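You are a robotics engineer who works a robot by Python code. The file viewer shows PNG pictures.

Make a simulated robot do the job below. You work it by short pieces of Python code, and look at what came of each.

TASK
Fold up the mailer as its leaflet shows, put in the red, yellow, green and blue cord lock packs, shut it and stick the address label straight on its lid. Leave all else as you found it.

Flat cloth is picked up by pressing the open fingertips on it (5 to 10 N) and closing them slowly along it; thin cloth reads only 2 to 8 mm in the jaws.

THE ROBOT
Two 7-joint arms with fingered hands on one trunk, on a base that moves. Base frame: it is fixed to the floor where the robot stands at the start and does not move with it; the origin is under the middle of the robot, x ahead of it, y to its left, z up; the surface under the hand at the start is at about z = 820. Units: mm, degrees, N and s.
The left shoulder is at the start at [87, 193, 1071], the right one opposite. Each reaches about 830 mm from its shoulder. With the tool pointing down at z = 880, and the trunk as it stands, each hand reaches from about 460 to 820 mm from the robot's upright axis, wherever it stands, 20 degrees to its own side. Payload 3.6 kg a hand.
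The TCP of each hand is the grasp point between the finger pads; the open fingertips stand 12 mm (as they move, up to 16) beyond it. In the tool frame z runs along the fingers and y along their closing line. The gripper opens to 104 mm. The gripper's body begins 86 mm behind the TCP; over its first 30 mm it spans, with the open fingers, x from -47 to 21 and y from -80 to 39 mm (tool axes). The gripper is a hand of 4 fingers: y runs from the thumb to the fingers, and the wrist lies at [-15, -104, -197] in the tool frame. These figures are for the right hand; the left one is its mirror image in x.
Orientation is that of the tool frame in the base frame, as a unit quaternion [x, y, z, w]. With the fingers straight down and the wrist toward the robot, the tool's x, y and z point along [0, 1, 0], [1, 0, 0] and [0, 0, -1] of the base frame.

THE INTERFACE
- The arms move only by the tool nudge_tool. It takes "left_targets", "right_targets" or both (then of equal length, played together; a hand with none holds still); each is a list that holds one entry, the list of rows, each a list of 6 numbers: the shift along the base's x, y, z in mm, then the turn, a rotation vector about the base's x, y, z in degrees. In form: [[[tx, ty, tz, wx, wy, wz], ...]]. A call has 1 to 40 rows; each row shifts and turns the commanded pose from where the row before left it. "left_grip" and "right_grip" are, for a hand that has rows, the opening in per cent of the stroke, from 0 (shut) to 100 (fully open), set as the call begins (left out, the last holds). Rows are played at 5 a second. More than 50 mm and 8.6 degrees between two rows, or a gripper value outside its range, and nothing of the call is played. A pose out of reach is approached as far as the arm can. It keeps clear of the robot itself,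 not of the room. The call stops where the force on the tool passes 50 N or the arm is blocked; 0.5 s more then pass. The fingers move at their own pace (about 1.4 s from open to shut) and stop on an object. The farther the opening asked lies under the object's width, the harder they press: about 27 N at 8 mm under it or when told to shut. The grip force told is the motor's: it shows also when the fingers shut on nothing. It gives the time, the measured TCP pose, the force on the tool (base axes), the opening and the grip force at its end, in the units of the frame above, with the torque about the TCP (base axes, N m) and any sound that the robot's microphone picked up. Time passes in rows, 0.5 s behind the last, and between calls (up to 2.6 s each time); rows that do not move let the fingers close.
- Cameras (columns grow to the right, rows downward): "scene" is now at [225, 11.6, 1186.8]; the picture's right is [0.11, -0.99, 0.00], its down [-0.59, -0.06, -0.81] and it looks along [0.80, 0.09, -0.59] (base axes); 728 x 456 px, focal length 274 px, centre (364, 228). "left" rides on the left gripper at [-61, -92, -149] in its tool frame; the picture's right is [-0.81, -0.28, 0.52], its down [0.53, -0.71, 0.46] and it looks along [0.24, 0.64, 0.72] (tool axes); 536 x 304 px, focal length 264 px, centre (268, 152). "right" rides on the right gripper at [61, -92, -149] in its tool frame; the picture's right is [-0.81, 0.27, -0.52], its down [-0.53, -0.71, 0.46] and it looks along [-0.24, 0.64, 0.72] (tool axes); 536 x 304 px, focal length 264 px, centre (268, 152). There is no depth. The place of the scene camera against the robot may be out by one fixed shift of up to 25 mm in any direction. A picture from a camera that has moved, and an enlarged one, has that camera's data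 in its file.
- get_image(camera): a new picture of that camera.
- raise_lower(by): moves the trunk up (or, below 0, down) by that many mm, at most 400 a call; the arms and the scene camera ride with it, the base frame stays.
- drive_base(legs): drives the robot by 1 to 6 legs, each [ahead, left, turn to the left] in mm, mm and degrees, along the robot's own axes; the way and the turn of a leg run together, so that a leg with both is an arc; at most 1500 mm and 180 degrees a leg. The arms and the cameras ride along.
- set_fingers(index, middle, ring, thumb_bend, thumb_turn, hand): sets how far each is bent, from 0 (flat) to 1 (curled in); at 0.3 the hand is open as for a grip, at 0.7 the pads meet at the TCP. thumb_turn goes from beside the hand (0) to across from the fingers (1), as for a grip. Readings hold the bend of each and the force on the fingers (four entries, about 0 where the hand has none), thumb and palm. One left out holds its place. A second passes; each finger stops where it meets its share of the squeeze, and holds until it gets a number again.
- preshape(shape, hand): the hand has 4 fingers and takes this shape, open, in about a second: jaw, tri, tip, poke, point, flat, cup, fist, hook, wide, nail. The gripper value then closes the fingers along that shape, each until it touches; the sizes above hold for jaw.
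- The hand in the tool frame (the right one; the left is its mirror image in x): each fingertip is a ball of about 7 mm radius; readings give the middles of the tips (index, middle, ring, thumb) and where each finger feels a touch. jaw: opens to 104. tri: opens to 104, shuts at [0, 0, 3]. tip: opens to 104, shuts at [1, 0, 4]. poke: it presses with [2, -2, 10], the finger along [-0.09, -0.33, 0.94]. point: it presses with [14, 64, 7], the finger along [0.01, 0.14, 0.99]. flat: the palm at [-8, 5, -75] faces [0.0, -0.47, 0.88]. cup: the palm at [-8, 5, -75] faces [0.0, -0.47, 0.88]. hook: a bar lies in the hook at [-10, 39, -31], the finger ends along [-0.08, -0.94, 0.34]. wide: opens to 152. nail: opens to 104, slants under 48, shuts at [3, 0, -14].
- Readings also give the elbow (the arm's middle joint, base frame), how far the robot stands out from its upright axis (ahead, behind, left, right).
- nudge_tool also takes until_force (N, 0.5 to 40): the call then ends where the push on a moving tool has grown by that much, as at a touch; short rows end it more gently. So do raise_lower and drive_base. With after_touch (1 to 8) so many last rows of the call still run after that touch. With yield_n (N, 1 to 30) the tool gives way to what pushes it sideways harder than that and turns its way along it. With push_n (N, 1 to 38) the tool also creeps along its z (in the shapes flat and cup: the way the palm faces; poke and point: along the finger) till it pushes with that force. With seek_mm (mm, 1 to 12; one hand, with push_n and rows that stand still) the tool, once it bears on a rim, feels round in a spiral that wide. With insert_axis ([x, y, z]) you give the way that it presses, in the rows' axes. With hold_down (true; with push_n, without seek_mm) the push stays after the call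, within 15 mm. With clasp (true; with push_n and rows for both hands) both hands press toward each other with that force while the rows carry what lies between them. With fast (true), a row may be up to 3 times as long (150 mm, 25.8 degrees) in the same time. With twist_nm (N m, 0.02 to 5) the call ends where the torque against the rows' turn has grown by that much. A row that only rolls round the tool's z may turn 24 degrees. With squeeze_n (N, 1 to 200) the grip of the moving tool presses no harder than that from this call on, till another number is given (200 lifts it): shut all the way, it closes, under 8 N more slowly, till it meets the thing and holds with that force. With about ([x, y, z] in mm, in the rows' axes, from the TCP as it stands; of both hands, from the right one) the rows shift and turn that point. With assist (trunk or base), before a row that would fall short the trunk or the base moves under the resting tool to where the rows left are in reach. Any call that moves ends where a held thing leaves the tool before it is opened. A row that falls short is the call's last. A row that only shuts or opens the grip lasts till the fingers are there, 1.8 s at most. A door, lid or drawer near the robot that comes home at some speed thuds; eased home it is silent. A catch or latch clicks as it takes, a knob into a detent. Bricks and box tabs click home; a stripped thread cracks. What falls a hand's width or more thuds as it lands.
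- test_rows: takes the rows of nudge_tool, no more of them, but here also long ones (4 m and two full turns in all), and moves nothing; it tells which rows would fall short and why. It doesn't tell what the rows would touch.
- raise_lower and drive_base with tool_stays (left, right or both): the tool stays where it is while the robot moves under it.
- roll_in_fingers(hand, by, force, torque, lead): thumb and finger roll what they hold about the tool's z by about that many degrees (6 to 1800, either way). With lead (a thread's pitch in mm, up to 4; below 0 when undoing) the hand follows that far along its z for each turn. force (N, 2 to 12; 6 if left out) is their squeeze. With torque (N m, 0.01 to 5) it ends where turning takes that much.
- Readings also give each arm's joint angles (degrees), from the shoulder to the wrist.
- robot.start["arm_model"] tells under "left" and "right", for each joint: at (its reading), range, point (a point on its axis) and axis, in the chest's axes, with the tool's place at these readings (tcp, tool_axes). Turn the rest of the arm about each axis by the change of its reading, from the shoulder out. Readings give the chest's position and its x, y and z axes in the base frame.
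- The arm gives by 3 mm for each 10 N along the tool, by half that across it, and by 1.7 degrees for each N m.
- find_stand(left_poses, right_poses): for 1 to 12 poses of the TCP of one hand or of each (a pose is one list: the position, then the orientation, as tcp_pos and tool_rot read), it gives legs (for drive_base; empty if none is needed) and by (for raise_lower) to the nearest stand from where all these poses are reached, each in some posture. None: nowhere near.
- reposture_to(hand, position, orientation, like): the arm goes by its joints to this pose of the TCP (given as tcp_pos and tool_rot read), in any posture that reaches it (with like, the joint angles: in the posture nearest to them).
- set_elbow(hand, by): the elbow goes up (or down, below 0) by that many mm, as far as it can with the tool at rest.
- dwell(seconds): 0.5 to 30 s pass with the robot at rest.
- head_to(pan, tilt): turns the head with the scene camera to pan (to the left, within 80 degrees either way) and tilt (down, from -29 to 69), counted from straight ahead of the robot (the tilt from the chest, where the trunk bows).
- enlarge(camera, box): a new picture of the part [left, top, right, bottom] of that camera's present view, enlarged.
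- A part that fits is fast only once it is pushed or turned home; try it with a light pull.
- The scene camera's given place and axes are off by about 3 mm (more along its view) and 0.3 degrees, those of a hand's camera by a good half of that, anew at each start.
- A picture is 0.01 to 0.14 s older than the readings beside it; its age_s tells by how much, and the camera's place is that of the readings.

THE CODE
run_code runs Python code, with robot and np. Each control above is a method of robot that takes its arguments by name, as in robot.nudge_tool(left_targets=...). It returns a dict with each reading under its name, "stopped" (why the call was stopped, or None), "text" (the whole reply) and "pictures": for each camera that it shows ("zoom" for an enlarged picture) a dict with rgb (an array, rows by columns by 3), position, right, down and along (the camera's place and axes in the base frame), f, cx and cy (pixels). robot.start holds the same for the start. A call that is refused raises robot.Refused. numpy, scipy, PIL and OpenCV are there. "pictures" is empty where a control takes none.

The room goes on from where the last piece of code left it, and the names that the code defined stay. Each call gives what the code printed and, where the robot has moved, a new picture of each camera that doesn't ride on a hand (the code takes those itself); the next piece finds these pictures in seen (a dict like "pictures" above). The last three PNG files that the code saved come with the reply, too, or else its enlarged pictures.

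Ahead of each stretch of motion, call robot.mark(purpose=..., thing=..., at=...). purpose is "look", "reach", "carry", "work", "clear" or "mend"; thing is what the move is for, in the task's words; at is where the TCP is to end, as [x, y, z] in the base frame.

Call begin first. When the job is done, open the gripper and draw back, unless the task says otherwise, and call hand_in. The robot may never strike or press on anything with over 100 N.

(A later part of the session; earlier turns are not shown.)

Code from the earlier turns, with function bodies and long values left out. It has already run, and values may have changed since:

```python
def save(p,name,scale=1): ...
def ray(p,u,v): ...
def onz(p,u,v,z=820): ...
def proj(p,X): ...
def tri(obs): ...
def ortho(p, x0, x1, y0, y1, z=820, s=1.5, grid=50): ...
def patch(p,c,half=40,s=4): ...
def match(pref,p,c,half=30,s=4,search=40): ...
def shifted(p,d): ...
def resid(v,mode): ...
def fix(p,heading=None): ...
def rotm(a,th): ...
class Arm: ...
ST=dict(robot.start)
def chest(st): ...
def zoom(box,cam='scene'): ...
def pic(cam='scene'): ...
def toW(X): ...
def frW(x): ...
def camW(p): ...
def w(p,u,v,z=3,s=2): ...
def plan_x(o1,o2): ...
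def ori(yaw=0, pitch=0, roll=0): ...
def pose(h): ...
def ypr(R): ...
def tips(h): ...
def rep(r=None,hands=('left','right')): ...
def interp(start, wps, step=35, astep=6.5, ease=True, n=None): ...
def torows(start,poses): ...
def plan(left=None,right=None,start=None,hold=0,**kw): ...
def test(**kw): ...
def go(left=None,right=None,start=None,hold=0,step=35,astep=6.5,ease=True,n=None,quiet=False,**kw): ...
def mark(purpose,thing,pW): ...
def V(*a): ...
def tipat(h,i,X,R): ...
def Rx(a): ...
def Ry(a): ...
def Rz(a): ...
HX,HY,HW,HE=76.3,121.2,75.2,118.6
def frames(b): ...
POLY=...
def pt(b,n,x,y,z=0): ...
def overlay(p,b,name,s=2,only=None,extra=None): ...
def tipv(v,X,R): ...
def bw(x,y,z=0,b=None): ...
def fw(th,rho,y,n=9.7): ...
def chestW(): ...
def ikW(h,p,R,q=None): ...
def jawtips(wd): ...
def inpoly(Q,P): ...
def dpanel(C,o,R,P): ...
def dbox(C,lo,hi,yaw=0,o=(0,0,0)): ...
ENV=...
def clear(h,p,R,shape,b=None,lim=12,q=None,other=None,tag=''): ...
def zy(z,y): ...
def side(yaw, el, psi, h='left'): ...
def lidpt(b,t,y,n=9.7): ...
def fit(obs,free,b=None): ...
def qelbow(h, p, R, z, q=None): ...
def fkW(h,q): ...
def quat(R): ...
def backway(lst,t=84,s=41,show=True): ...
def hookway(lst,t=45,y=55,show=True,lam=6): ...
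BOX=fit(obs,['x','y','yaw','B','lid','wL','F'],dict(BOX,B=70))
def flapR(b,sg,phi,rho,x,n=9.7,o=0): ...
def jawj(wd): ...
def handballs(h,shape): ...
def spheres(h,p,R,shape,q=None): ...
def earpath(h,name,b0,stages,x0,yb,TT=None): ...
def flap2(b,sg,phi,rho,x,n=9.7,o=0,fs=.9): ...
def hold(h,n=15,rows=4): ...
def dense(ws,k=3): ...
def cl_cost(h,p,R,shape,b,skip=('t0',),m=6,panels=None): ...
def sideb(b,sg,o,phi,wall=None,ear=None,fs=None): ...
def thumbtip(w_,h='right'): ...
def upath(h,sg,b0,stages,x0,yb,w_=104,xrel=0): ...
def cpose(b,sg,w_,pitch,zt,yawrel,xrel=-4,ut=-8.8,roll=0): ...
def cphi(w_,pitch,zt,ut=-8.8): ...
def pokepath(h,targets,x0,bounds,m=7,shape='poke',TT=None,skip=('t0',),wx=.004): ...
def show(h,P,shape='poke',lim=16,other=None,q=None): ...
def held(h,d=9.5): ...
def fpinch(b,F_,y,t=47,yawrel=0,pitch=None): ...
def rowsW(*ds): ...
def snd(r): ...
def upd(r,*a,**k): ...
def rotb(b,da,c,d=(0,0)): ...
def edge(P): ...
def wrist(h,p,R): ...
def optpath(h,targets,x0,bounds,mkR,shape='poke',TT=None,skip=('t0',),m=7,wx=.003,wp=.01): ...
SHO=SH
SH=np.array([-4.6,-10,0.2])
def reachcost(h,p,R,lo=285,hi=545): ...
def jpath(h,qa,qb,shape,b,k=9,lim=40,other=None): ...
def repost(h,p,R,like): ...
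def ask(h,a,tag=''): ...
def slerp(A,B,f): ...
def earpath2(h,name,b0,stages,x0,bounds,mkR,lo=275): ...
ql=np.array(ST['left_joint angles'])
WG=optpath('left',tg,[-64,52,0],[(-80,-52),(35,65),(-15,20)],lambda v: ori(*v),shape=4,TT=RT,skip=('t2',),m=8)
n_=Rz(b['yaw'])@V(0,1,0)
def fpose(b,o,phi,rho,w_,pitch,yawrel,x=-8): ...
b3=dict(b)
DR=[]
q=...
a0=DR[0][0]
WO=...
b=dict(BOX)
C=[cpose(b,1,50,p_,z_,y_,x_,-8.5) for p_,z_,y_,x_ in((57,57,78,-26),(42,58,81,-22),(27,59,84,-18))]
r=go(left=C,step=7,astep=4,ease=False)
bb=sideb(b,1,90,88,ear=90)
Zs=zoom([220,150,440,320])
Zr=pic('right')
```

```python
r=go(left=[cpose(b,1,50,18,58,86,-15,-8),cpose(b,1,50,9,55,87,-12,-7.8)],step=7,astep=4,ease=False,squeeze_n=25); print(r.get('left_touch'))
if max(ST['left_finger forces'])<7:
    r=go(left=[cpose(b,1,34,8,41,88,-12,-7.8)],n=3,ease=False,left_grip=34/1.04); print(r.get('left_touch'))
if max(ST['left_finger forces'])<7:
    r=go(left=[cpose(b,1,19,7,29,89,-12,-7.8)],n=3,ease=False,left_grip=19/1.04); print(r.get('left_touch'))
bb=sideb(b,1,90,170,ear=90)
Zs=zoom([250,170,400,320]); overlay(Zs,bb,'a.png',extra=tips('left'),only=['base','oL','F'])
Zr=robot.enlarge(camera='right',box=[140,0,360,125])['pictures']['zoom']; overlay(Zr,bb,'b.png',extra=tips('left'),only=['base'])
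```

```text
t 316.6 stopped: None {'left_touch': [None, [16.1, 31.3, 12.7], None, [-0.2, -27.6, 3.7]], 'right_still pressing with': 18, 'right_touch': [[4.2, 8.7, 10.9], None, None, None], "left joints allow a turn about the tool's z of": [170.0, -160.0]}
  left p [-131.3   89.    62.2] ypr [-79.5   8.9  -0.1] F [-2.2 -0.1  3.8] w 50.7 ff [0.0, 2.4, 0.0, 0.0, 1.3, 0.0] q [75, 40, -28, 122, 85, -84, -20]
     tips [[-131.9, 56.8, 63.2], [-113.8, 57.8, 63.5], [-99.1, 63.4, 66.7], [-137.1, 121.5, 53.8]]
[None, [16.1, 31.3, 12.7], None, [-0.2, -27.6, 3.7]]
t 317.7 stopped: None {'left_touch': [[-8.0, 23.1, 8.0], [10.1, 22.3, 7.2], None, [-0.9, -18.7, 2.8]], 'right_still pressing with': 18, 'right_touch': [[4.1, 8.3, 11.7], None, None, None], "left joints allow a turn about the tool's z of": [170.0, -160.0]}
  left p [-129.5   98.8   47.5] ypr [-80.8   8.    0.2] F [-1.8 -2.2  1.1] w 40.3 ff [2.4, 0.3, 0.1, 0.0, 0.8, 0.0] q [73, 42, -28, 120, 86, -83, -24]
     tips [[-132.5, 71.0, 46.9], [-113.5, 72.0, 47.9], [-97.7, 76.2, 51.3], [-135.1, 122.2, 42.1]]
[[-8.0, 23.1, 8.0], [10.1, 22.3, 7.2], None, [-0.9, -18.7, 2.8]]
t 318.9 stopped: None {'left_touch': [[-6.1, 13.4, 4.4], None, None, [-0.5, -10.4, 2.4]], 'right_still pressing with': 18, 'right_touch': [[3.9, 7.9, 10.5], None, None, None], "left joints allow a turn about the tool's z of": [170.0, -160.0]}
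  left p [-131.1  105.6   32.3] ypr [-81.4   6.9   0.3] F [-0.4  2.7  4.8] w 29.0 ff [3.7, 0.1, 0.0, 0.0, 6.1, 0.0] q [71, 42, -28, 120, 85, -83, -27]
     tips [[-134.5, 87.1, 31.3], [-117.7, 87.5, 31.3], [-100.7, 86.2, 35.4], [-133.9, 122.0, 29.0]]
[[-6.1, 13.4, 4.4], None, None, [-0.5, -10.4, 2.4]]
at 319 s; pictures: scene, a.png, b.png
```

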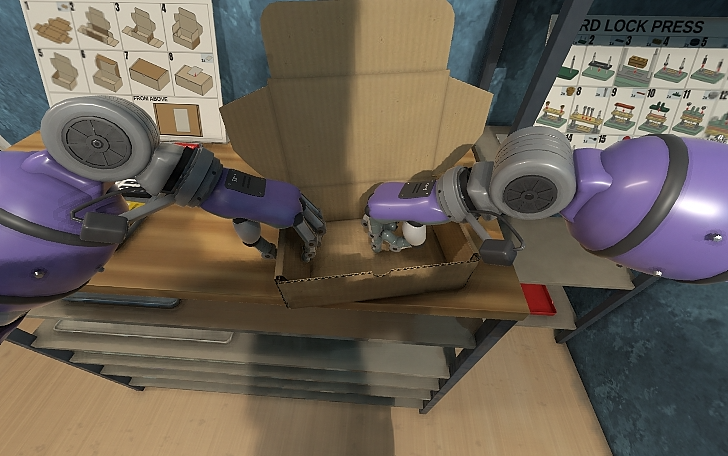

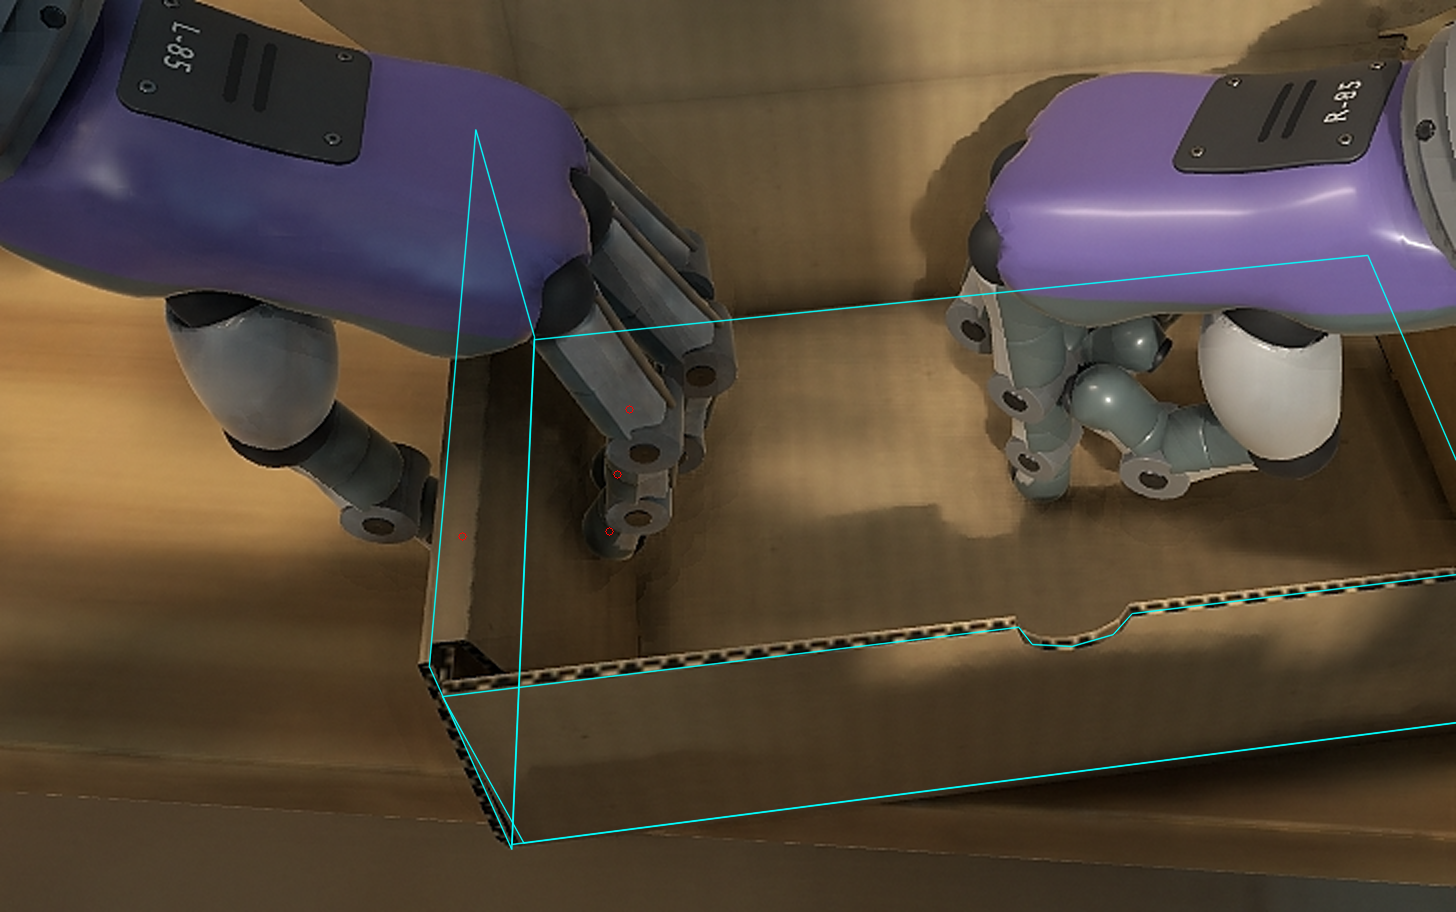

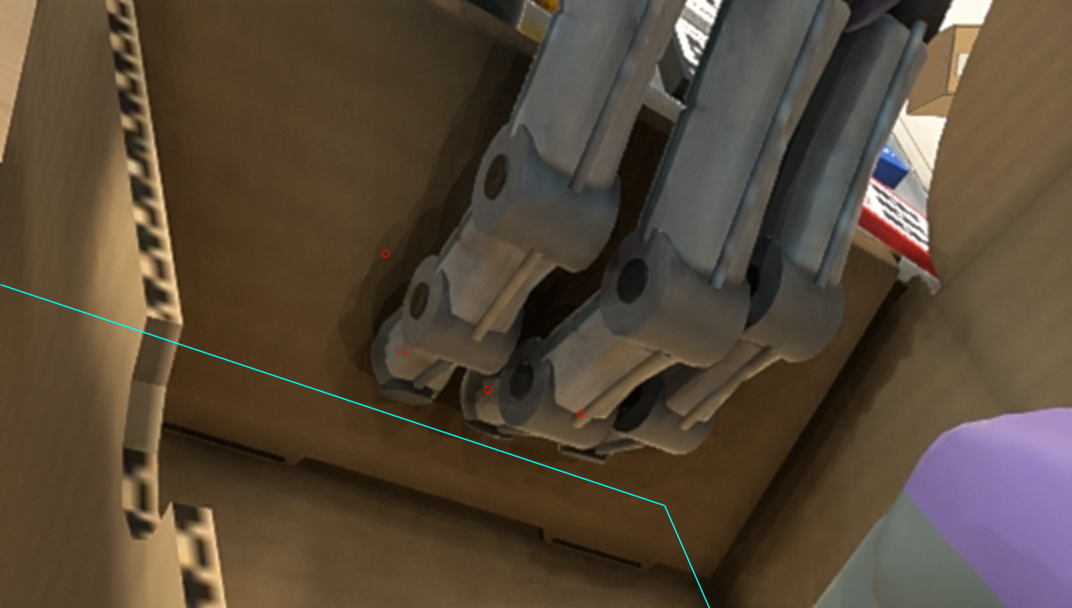

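```python
mark('work','mailer left tabs',pose('left')[0]+V(0,6,0))
r=upd(robot.nudge_tool(left_targets=[rowsW((-0.3,2,0),(-0.3,2,0),(-0.2,1.5,0),(0,0,0),(0,0,0),(0,0,0),(0,0,0))],left_grip=0,squeeze_n=200)); rep(r); print(r['left_fingertips'])
bb=sideb(b,1,90,180,ear=90)
Zs=zoom([250,170,400,320]); overlay(Zs,bb,'a.png',extra=tips('left'),only=['base','oL','F'])
Zr=robot.enlarge(camera='right',box=[140,0,360,125])['pictures']['zoom']; save(Zr,'b.png',2)
```

```text
t 320.8 stopped: None {'left_mean force': [0.3, -2.79, 3.68], 'left_touch': [[-6.1, 6.7, 1.8], [11.1, 6.7, 0.6], None, [-0.8, -2.7, 1.0]], 'right_mean force': [1.33, -1.64, 17.7], 'right_still pressing with': 18, 'right_touch': [[4.1, 6.9, 11.4], None, None, None], "left joints allow a turn about the tool's z of": [170.0, -160.0]}
  left p [-131.3  112.8   32.2] ypr [-81.6   6.9  -0.2] F [-0.9  2.6  1.7] w 14.9 ff [10.7, 3.6, 0.0, 0.1, 17.5, 0.0] q [70, 43, -28, 120, 86, -83, -28]
     tips [[-135.1, 102.0, 31.3], [-118.8, 103.3, 31.9], [-102.7, 102.5, 34.6], [-133.5, 120.8, 31.7]]
  right p [-102.1  -18.6   12.1] ypr [65.7 11.9 -0.3] F [ 2.3 -2.8 16.3] w 0.0 ff [17.6, 0.0, 0.1, 0.1, 0.0, 0.0] q [102, 52, -77, 121, 76, -44, 0]
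     tips [[-102.7, -14.0, 8.7], [-99.9, -34.9, 57.7], [-87.0, -44.9, 66.0], [-112.0, -26.5, 52.2]]
[[-5.4, 9.9, 2.1], [10.9, 11.1, 1.6], [26.7, 14.5, -0.8], [-1.0, -8.3, -0.5]]
at 321 s; pictures: scene, a.png, b.png
```

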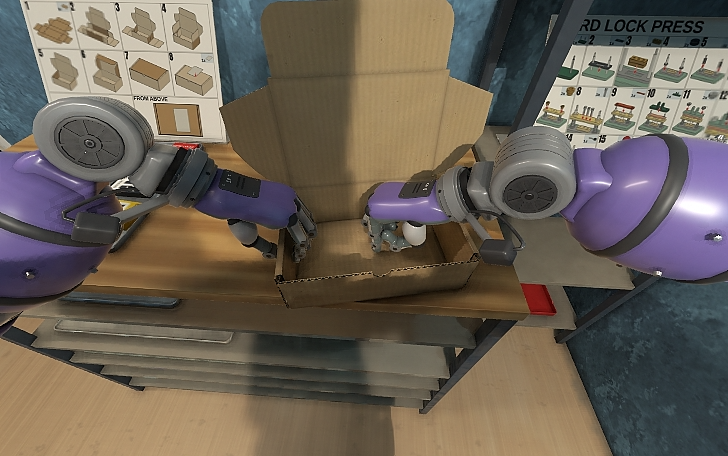

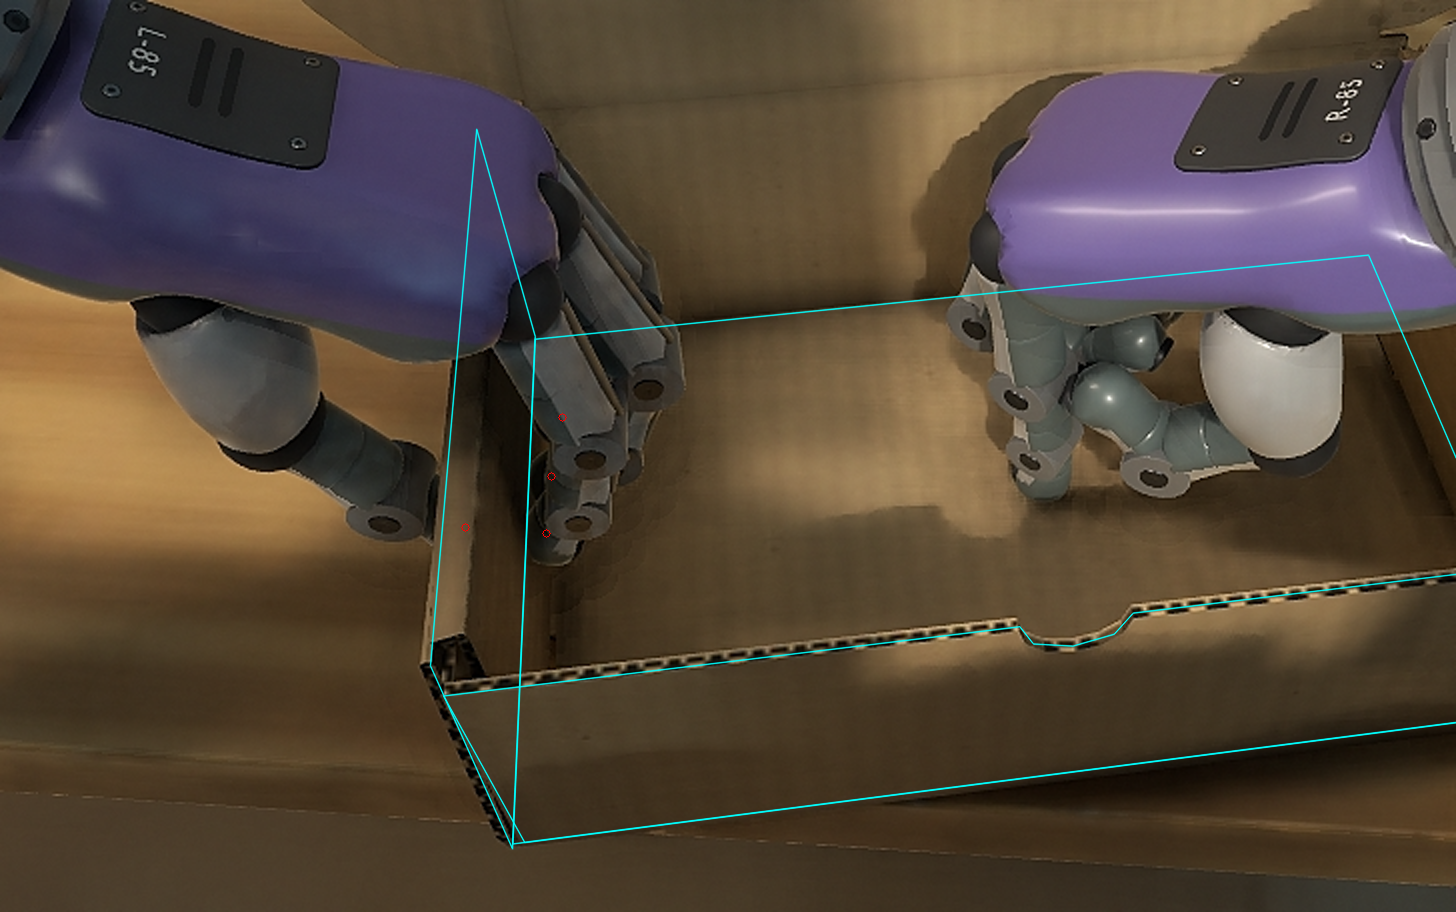

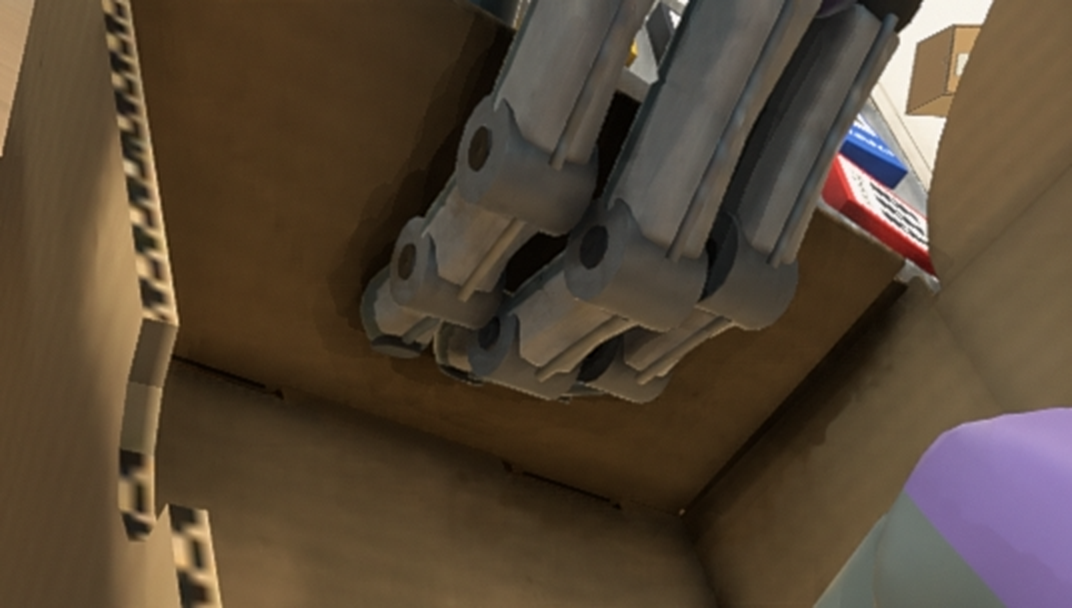

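```python
Za=zoom([262,262,312,302]); save(Za,'c.png',2)
r=upd(robot.nudge_tool(left_targets=[rowsW((0,0,0),(0,0,0),(0,0,0),(0,0,0),(0,0,0),(0,0,0))],push_n=16)); rep(r,['left']); print(r['left_fingertips'])
Zb=zoom([262,262,312,302]); save(Zb,'a.png',2)
Zr=robot.enlarge(camera='right',box=[160,55,300,135])['pictures']['zoom']; save(Zr,'b.png',2)
```

```text
t 322.4 stopped: None {'left_mean force': [-1.35, 5.95, 12.72], 'left_touch': [[-5.0, 4.7, 3.4], [10.5, 5.4, 1.6], [28.1, 7.4, -1.7], [-0.2, -4.9, 0.2]], 'right_mean force': [2.09, -1.64, 17.79], 'right_still pressing with': 18, 'right_touch': [[4.4, 7.7, 10.7], None, None, None], "left joints allow a turn about the tool's z of": [170.0, -90.0]}
  left p [-132.8  112.3   32. ] ypr [-81.7   7.   -0.1] F [-2.1  5.6 14.9] w 10.9 ff [13.1, 5.0, 1.6, 0.1, 26.1, 0.0] q [70, 43, -28, 120, 86, -83, -28]
     tips [[-136.0, 102.4, 30.2], [-120.4, 102.8, 31.8], [-104.6, 104.3, 35.0], [-133.7, 119.7, 30.1]]
[[-4.6, 9.1, 2.9], [10.9, 11.1, 1.6], [26.7, 12.3, -1.5], [0.2, -7.6, 1.0]]
at 322 s; pictures: scene, c.png, a.png, b.png
```

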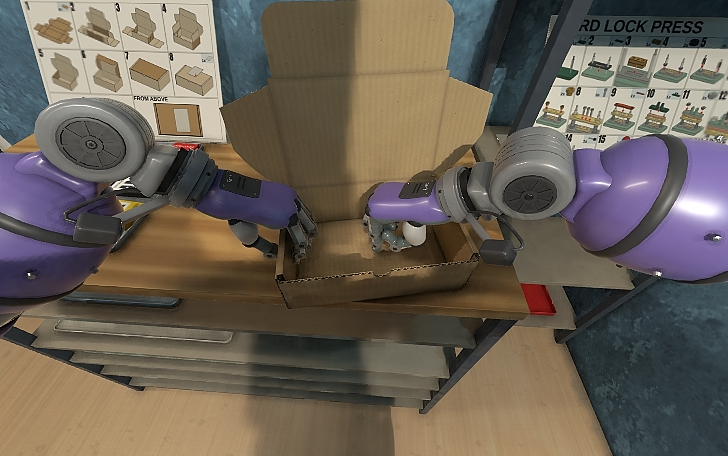

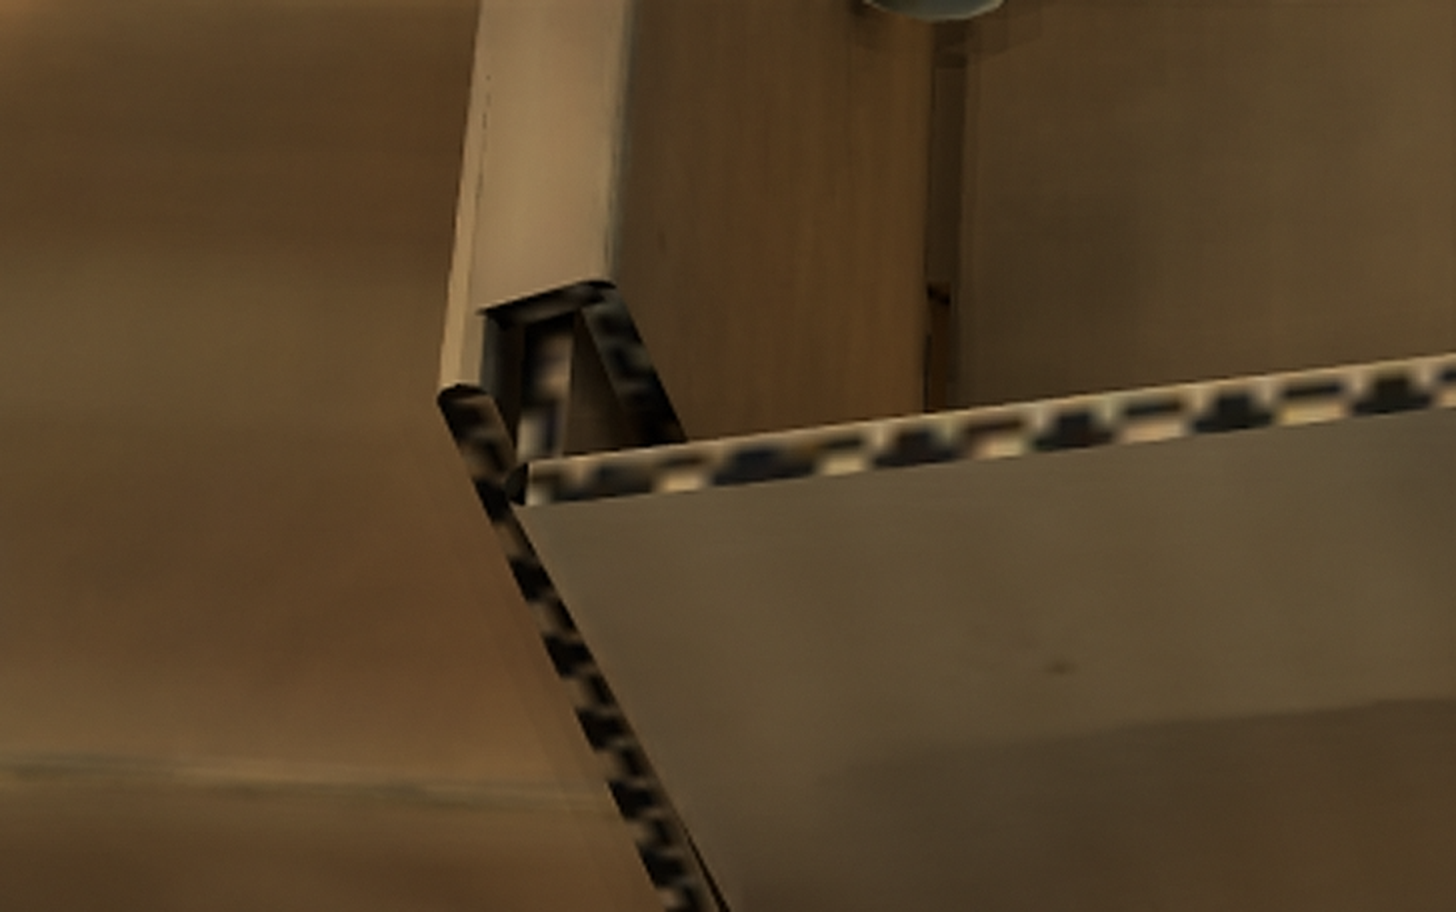

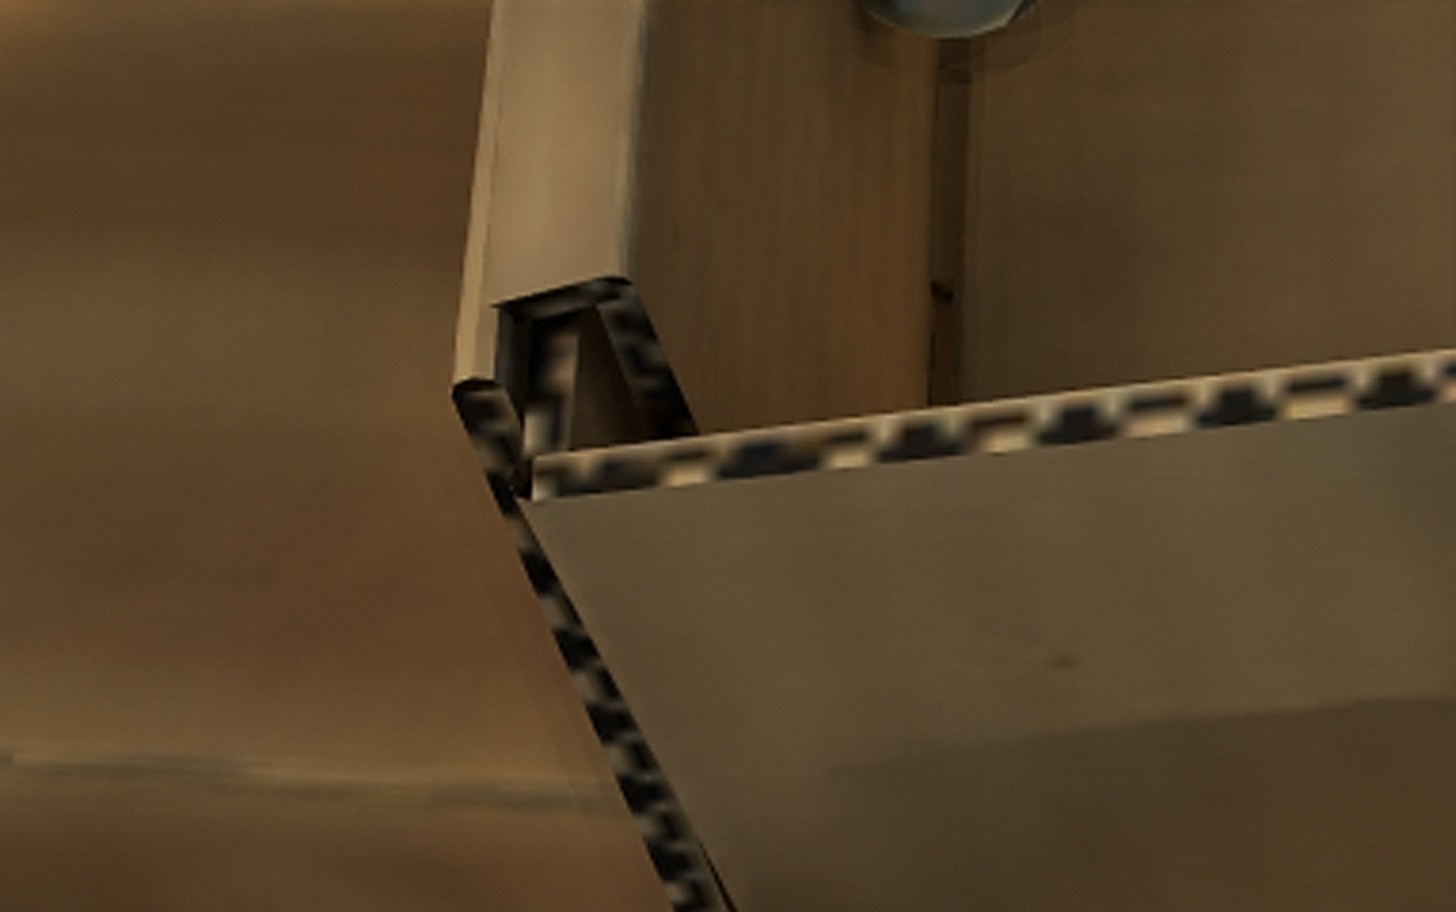

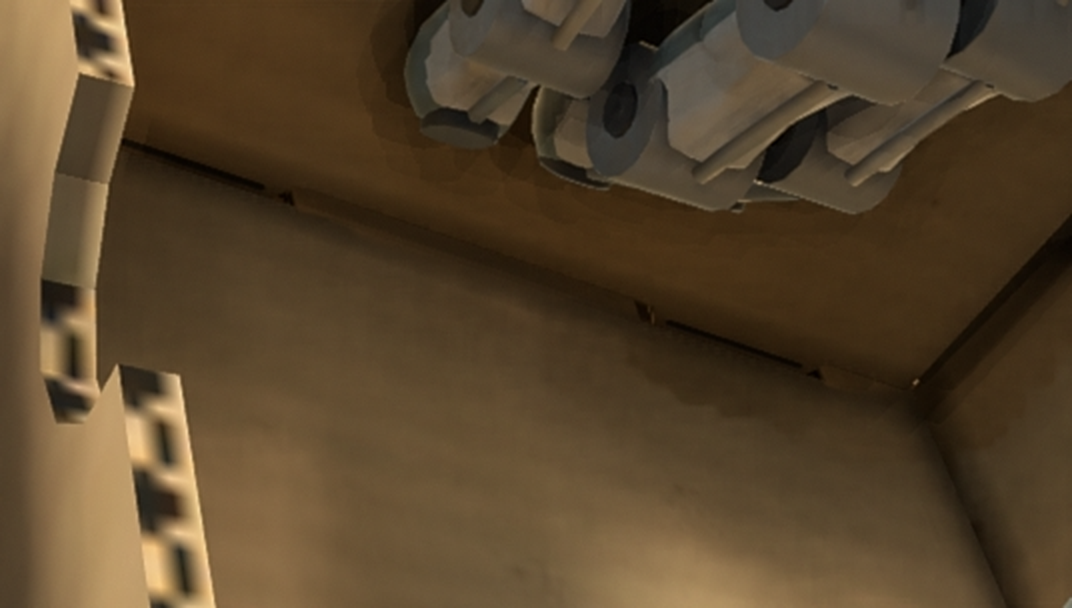

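```python
BOX.update(oL=90,sL=84,iL=96,eFL=90,eBL=90,sR=84,iR=96); b=dict(BOX)
p0,R0=pose('right')
WR=[(p0+V(-2,-4,50),R0),(V(-112,-70,122),ori(64,16,0)),(V(-140,-205,135),ori(58,20,0))]
q=np.array(ST['right_joint angles'])
for a in dense([(p0,R0)]+WR,2): q=clear('right',*a,'poke',b,lim=25,q=q)
test(right=WR)
p1,R1=pose('left'); A=(V(-64,250,p1[2]+0.5),Rz(-10)@R1)
test(left=[A])
mark('clear','mailer floor',WR[-1][0])
r=go(right=WR,start=held('right',10),step=32)
mark('carry','mailer',A[0])
r=go(left=[(p1+V(0,0.5,0.5),R1)],start={'left':(p1+R1[:,2]*7.5+V(0,-1,0),R1)},n=2)
r=go(left=[A],step=16)
Zs=zoom([100,60,460,330]); save(Zs,'a.png',2)
```

```text
r p [-104, -21, 37] q [104, 53, -75, 122, 78, -46, 1]  
 r p [-105, -23, 62] q [107, 54, -73, 123, 81, -49, 2]  
 r p [-108, -46, 92] q [109, 59, -70, 125, 88, -49, -1]  
 r p [-112, -70, 122] q [110, 64, -67, 126, 95, -49, -5]  
 r p [-126, -138, 128] q [106, 79, -64, 128, 108, -46, -18]  
 r p [-140, -205, 135] q [103, 92, -62, 125, 124, -44, -36]  
every row is in reach
right fingertips at the last pose, as now bent (base frame): [[252.0, -766.0, 942.0], [245.0, -792.0, 988.0], [253.0, -806.0, 995.0], [235.0, -779.0, 982.0]]
every row is in reach
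left fingertips at the last pose, as now bent (base frame): [[391.0, -343.0, 844.0], [407.0, -348.0, 845.0], [422.0, -351.0, 848.0], [399.0, -327.0, 844.0]]
t 325.0 stopped: None {'left_touch': [[-5.8, 4.5, 2.9], [10.3, 6.0, 0.8], [26.9, 6.5, -1.9], [0.2, -4.3, 1.4]], "right joints allow a turn about the tool's z of": [50.0, -170.0]}
  right p [-142.5 -208.8  136.1] ypr [58.4 19.2  0.5] F [ 0.1 -0.4 -0.7] w 0.0 ff [0.0, 0.1, 0.0, 0.1, 0.1, 0.0] q [102, 92, -61, 125, 125, -46, -36]
     tips [[-143.8, -208.0, 133.5], [-144.8, -230.4, 179.5], [-133.7, -242.8, 187.0], [-155.5, -219.8, 174.5]]
t 326.3 stopped: None {'left_touch': [[-4.5, 6.5, 3.0], [10.3, 6.2, 1.9], [27.2, 7.2, -1.2], [0.2, -3.0, 0.6]], "left joints allow a turn about the tool's z of": [170.0, -160.0]}
  left p [-133.   112.3   34.4] ypr [-81.6   6.9  -0.3] F [-0.2 -0.8  0.5] w 10.3 ff [13.4, 5.1, 1.3, 0.1, 20.0, 0.1] q [71, 43, -28, 120, 87, -84, -27]
     tips [[-136.4, 101.5, 32.5], [-120.6, 102.8, 34.1], [-104.8, 104.3, 37.2], [-133.9, 119.6, 32.5]]
t 329.0 stopped: None {'left_touch': [[-8.8, 5.1, 3.2], [10.8, 5.6, 2.5], [27.0, 8.6, -1.1], [-0.6, -4.1, 0.6]], "left joints allow a turn about the tool's z of": [120.0, -210.0]}
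  left p [-65.4 247.9  31.6] ypr [-91.5   6.9  -0.1] F [ 0.3 -0.7  2.4] w 10.1 ff [14.5, 5.2, 2.7, 0.0, 21.9, 0.0] q [78, 47, -23, 89, 100, -98, -62]
     tips [[-75.2, 240.7, 29.5], [-55.4, 236.7, 29.4], [-38.7, 233.7, 32.9], [-65.8, 256.6, 29.3]]
at 329 s; pictures: scene, a.png
```

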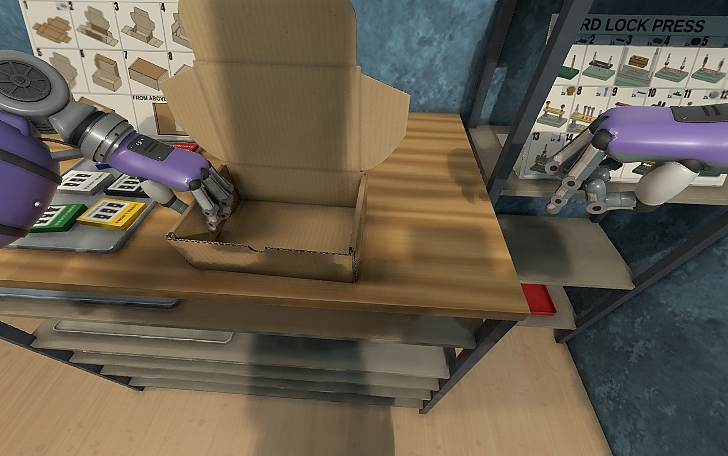

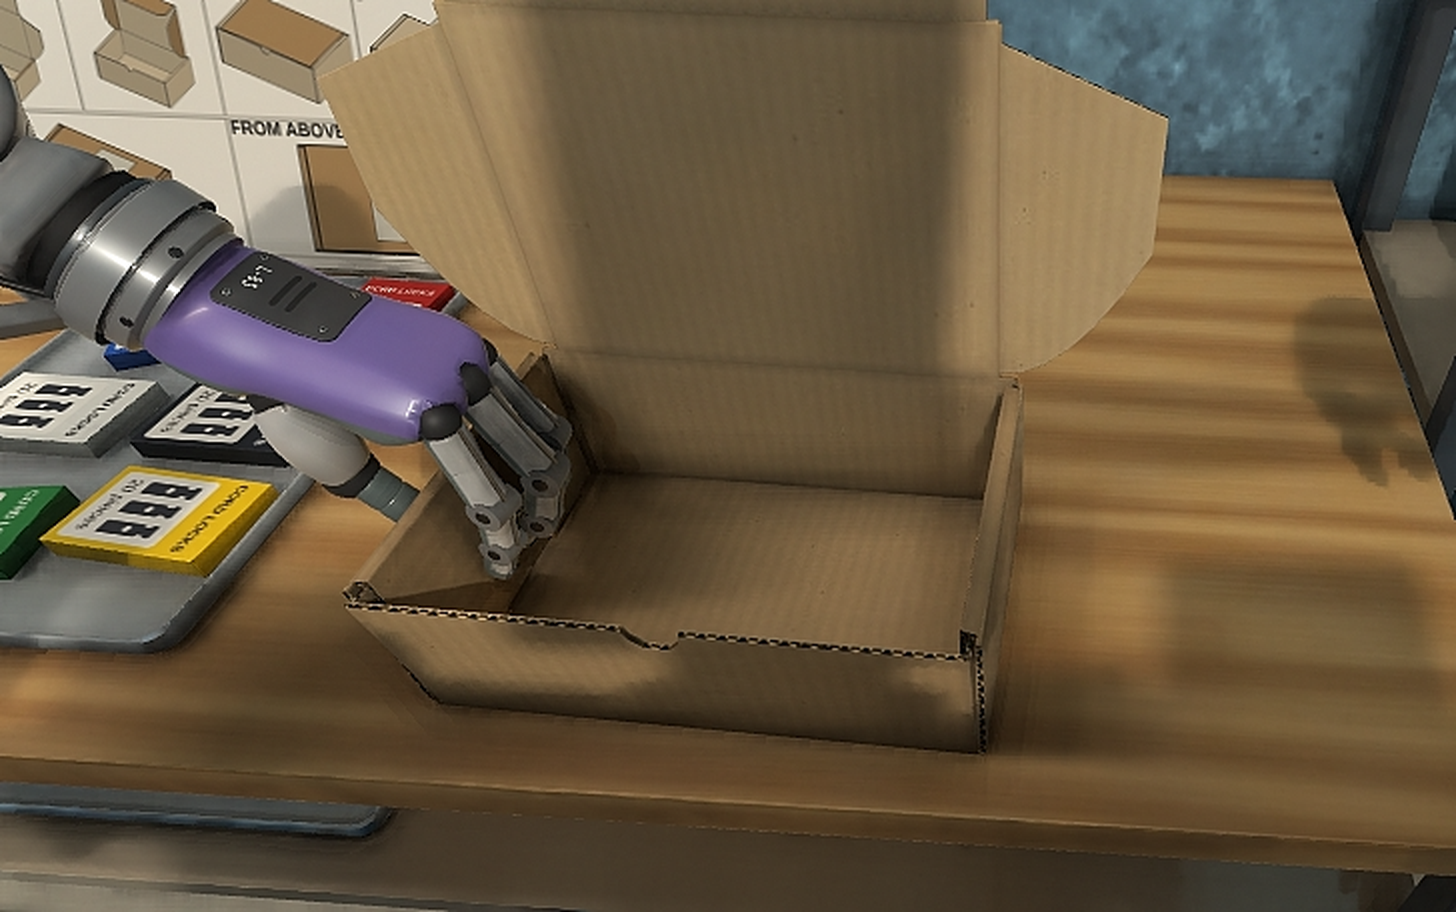

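```python
S=pic(); save(S,'s.png',2)
Zs=zoom([100,60,460,330]); 
print(Zs['rgb'].shape)
b=dict(BOX); b.update(x=-63,y=130,yaw=-6)
print(POLY['F'],POLY['lid'],POLY['wR'],POLY['tuck'],POLY['oR'])
print(HX,HY,HW,HE)
b=fit([(Zs,983,752,'base',-HX,-HY),(Zs,440,703,'base',-HX,HY),(Zs,972,657,'F',-75.2,-118),(Zs,347,604,'F',-75.2,118)],['x','y','yaw'],b)
overlay(Zs,b,'o.png')
print(ENV); print(SHO)
rep()
```

```text
(456, 728, 3)
[(0, -118.6), (0, 118.6), (-75.2, 118.6), (-75.2, 11), (-67.2, 8), (-64.2, 0), (-67.2, -8), (-75.2, -11), (-75.2, -118.6)] [(0, -110.2), (147, -110.2), (147, 110.2), (0, 110.2)] [(0, 0), (5, -14), (20, -32), (42, -50), (66, -65.5), (119, -65.5), (141.5, 0)] [(0, -104.2), (50, -104.2), (63, -99), (69, -86), (69, 86), (63, 99), (50, 104.2), (0, 104.2)] [(-77.4, 0), (77.4, 0), (77.4, -75.8), (-77.4, -75.8)]
76.3 121.2 75.2 118.6
{'x': -67.7, 'y': 128.5, 'yaw': -6.4} res mm [0.8, 0.6, 1.8, 1.8]
{'table': ((0, 0, -30), (578, 1130, 0), -4.35, (-207.3, -213.7, 0)), 'post': ((0, -36, -800), (35, 0, 340), -4.35, (90, -259, 0)), 'rack': ((0, -700, -800), (330, -30, 340), -4.35, (90, -259, 0)), 'leaflet': ((0, 0, 0), (180, 450, 300), -4.35, (225, 322, 0)), 'tray': ((0, 0, 0), (325, 245, 22), -4.35, (-100, 385, 0))}
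{'left': array([-485.,  207.,  250.]), 'right': array([-485., -179.,  250.])}
  left p [-65.4 247.9  31.6] ypr [-91.5   6.9  -0.1] F [ 0.3 -0.7  2.4] w 10.1 ff [14.5, 5.2, 2.7, 0.0, 21.9, 0.0] q [78, 47, -23, 89, 100, -98, -62]
     tips [[-75.2, 240.7, 29.5], [-55.4, 236.7, 29.4], [-38.7, 233.7, 32.9], [-65.8, 256.6, 29.3]]
  right p [-142.  -207.5  133.7] ypr [58.5 19.2  0.6] F [-0.6  0.1 -0.5] w 0.0 ff [0.1, 0.0, 0.0, 0.0, 0.1, 0.0] q [102, 92, -61, 125, 125, -46, -36]
     tips [[-143.3, -206.7, 131.1], [-144.2, -229.1, 177.1], [-133.0, -241.5, 184.6], [-154.9, -218.6, 172.2]]
at 329 s; pictures: s.png, o.png
```

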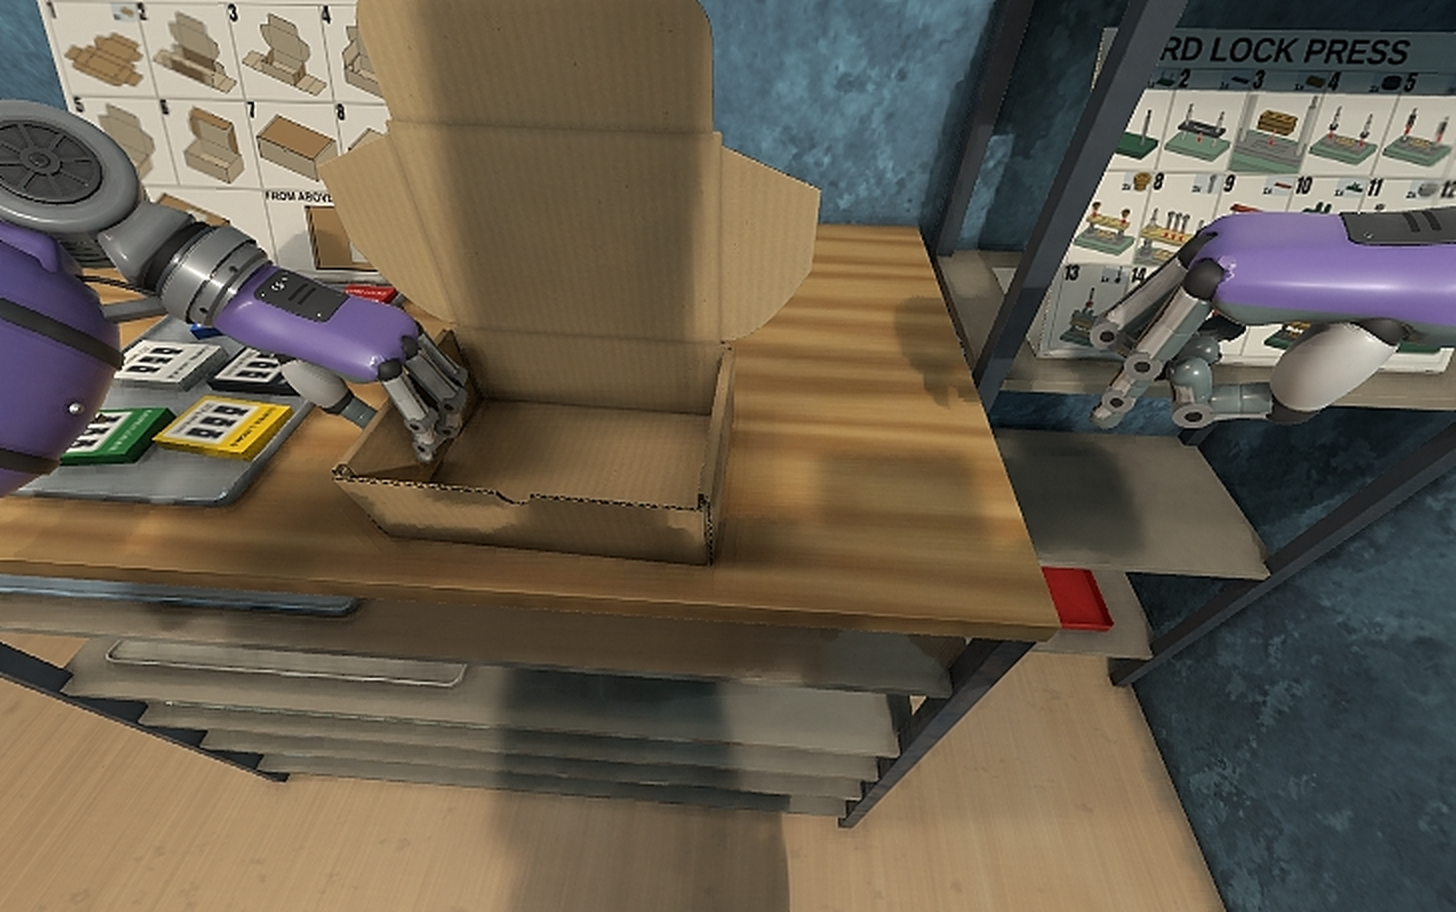

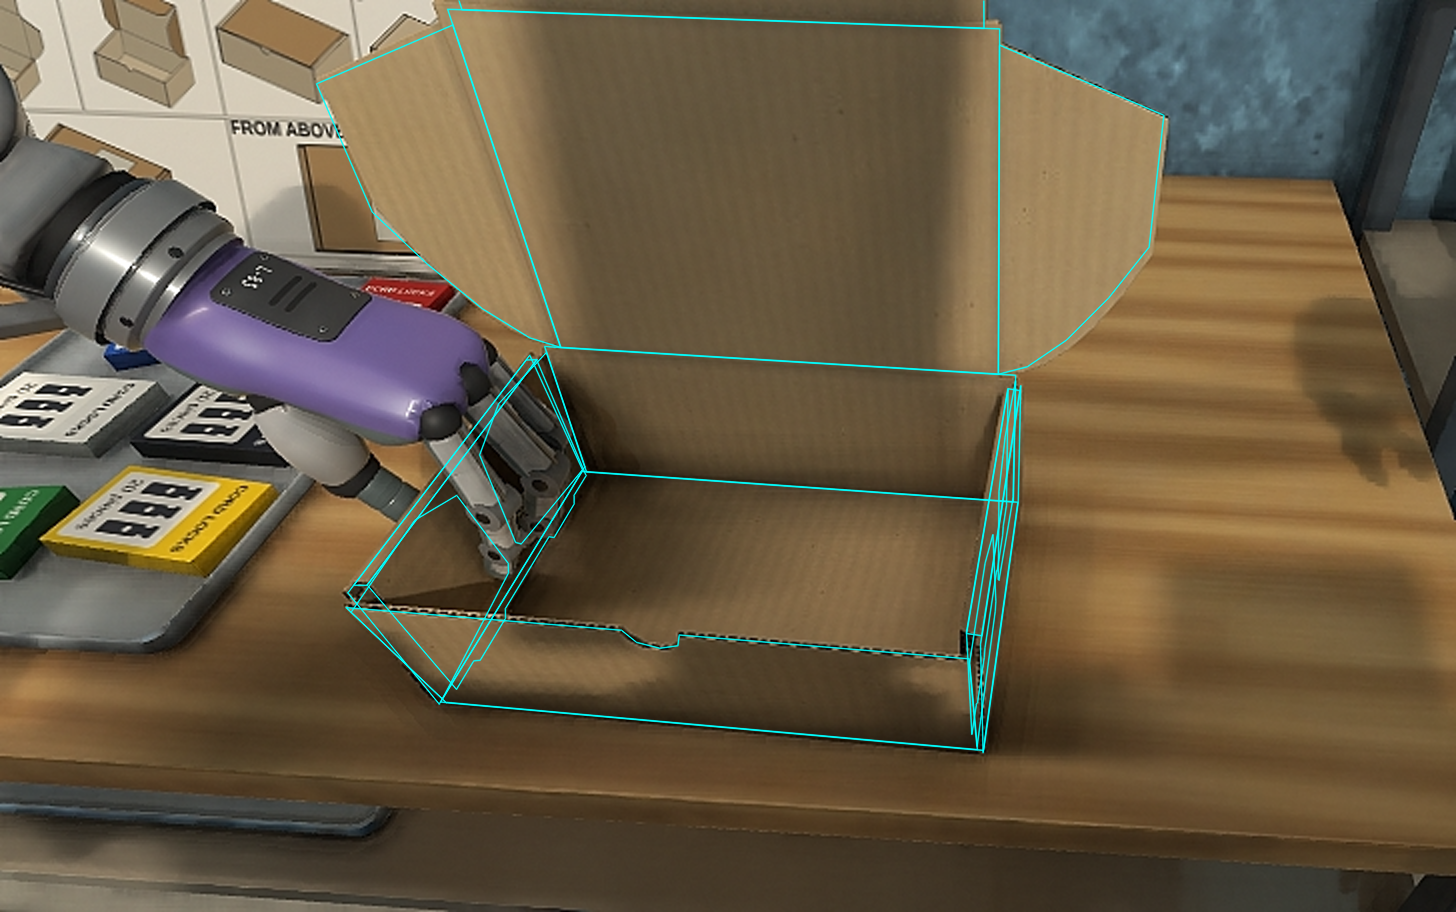

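```python
BOX.update(b)
for u,v in [(130,466),(277,483),(205,562),(42,540)]: print(np.round(w(Zs,u,v,21),1))
print(SH)
p,R=pose('left')
q=None
for pp,RR in [(p,R),(p+V(0,6,50),R),(p+V(0,12,95),ori(-85,7,0)),(V(-65,275,150),ori(-45,7,0)),(V(-40,280,150),ori(0,7,0))]:
    q=clear('left',pp,RR,38,BOX,lim=30,q=q)
```

```text
[  6.4 465.6  21. ]
[ -7.5 381.6  21. ]
[-62.6 387.1  21. ]
[-47.2 474.6  21. ]
[ -4.6 -10.    0.2]
 l p [-65, 248, 32] q [78, 47, -23, 89, 99, -97, -62]  t2/iL:10 t1/iL:12 t3/oL:13 t0/iL:14 t3/eFL:16 t2/eBL:16 f2/iL:16 f1/iL:17 t1/eBL:18 t2/oL:18 f0/iL:18 t3/table:18 t1/eFL:19 t0/eFL:19 t1/oL:20 f1/sL:20 f2/sL:20 f0/sL:21 t3/iL:21 f2/eBL:22 th/oL:22 t0/oL:22 t1/base:23 t0/base:23 f1/eBL:23 t3/eBL:23 f0/eFL:24 t1/table:24 t0/table:24 f1/eFL:25 th/eFL:25 f1/oL:25 f2/oL:25 t3/base:26 palm/sL:26 t2/base:27 t0/eBL:27 f0/oL:27 t2/eFL:28 palm/iL:28 t2/table:28 th/sL:30
 l p [-65, 254, 82] q [84, 48, -23, 89, 102, -102, -58]  t2/iL:6 t1/iL:7 t2/sL:8 t0/iL:8 t1/sL:9 t0/sL:11 t2/oL:14 t2/eBL:15 t1/oL:15 t0/oL:16 t0/eFL:17 t1/eBL:19 t3/oL:19 t1/eFL:20 f1/sL:21 f1/iL:21 t3/sL:22 f0/sL:22 f0/iL:22 t3/eFL:23 f2/sL:23 f2/iL:23 f1/oL:27 t3/iL:27 f0/oL:28 f2/oL:29
 l p [-65, 260, 127] q [88, 50, -21, 91, 103, -102, -49]  
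 l p [-65, 275, 150] q [79, 62, -15, 112, 89, -84, -9]  
 l p [-40, 280, 150] q [87, 59, -26, 123, 56, -95, 42]
at 329 s; pictures: none, as the robot has not moved
```

```python
p,R=pose('left')
path=[(p+V(0,1,50),R),(p+V(0,3,85),R),(V(-68,262,145),ori(-70,8,0)),(V(-75,285,160),ori(-20,10,0))]
test(left=path)
q=None
for a in path: q=clear('left',*a,38,BOX,lim=15,q=q)
```

```text
every row is in reach
left fingertips at the last pose, as now bent (base frame): [[398.0, -306.0, 978.0], [410.0, -291.0, 978.0], [419.0, -277.0, 982.0], [387.0, -291.0, 977.0]]
 l p [-65, 249, 82] q [84, 48, -23, 90, 102, -102, -57]  t1/iL:11 t2/iL:11 t2/sL:13 t0/iL:13 t3/oL:14 t1/sL:14
 l p [-65, 251, 117] q [89, 47, -23, 89, 104, -105, -54]  
 l p [-68, 262, 145] q [84, 55, -17, 100, 101, -94, -34]  
 l p [-75, 285, 160] q [73, 70, -12, 126, 75, -79, 22]
at 329 s; pictures: scene
```

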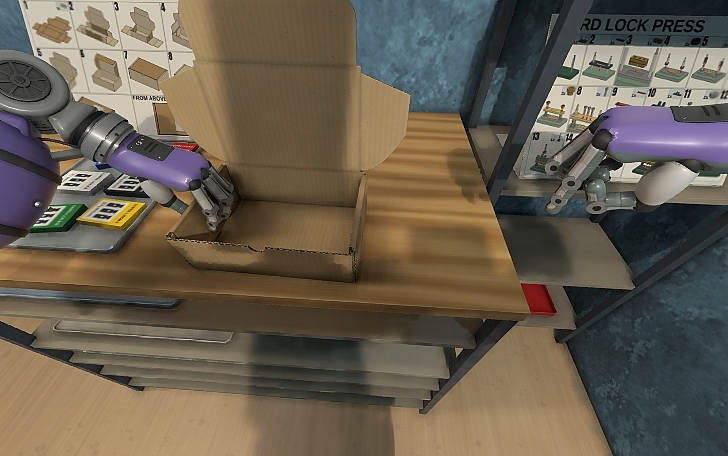

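```python
mark('clear','mailer',path[-1][0])
r=upd(robot.nudge_tool(left_targets=[[[0.]*6]*1],left_grip=36)); rep(r,['left'])
r=go(left=path)
```

```text
t 330.5 stopped: None {'left_mean force': [0.05, -0.06, 0.96], 'right_mean force': [0.01, 0.0, -0.06], "left joints allow a turn about the tool's z of": [120.0, -210.0]}
  left p [-65.5 247.6  31.8] ypr [-91.4   6.9  -0.2] F [-0.1  0.6  0.4] w 36.9 ff [0.1, 0.0, 0.0, 0.0, 0.1, 0.0] q [78, 47, -23, 89, 99, -98, -62]
     tips [[-72.3, 222.1, 31.5], [-55.4, 222.0, 30.2], [-37.8, 221.1, 35.2], [-65.2, 272.9, 26.1]]
t 333.9 stopped: None {"left joints allow a turn about the tool's z of": [190.0, -150.0]}
  left p [-74.2 287.5 159.8] ypr [-20.1  10.1   0.4] F [-0.2 -0.4  0.6] w 37.4 ff [0.0, 0.0, 0.0, 0.0, 0.1, 0.0] q [74, 72, -14, 125, 75, -76, 22]
     tips [[-51.6, 272.9, 160.6], [-46.6, 288.9, 159.7], [-39.9, 304.8, 165.0], [-97.7, 296.0, 152.7]]
at 334 s; pictures: scene
```

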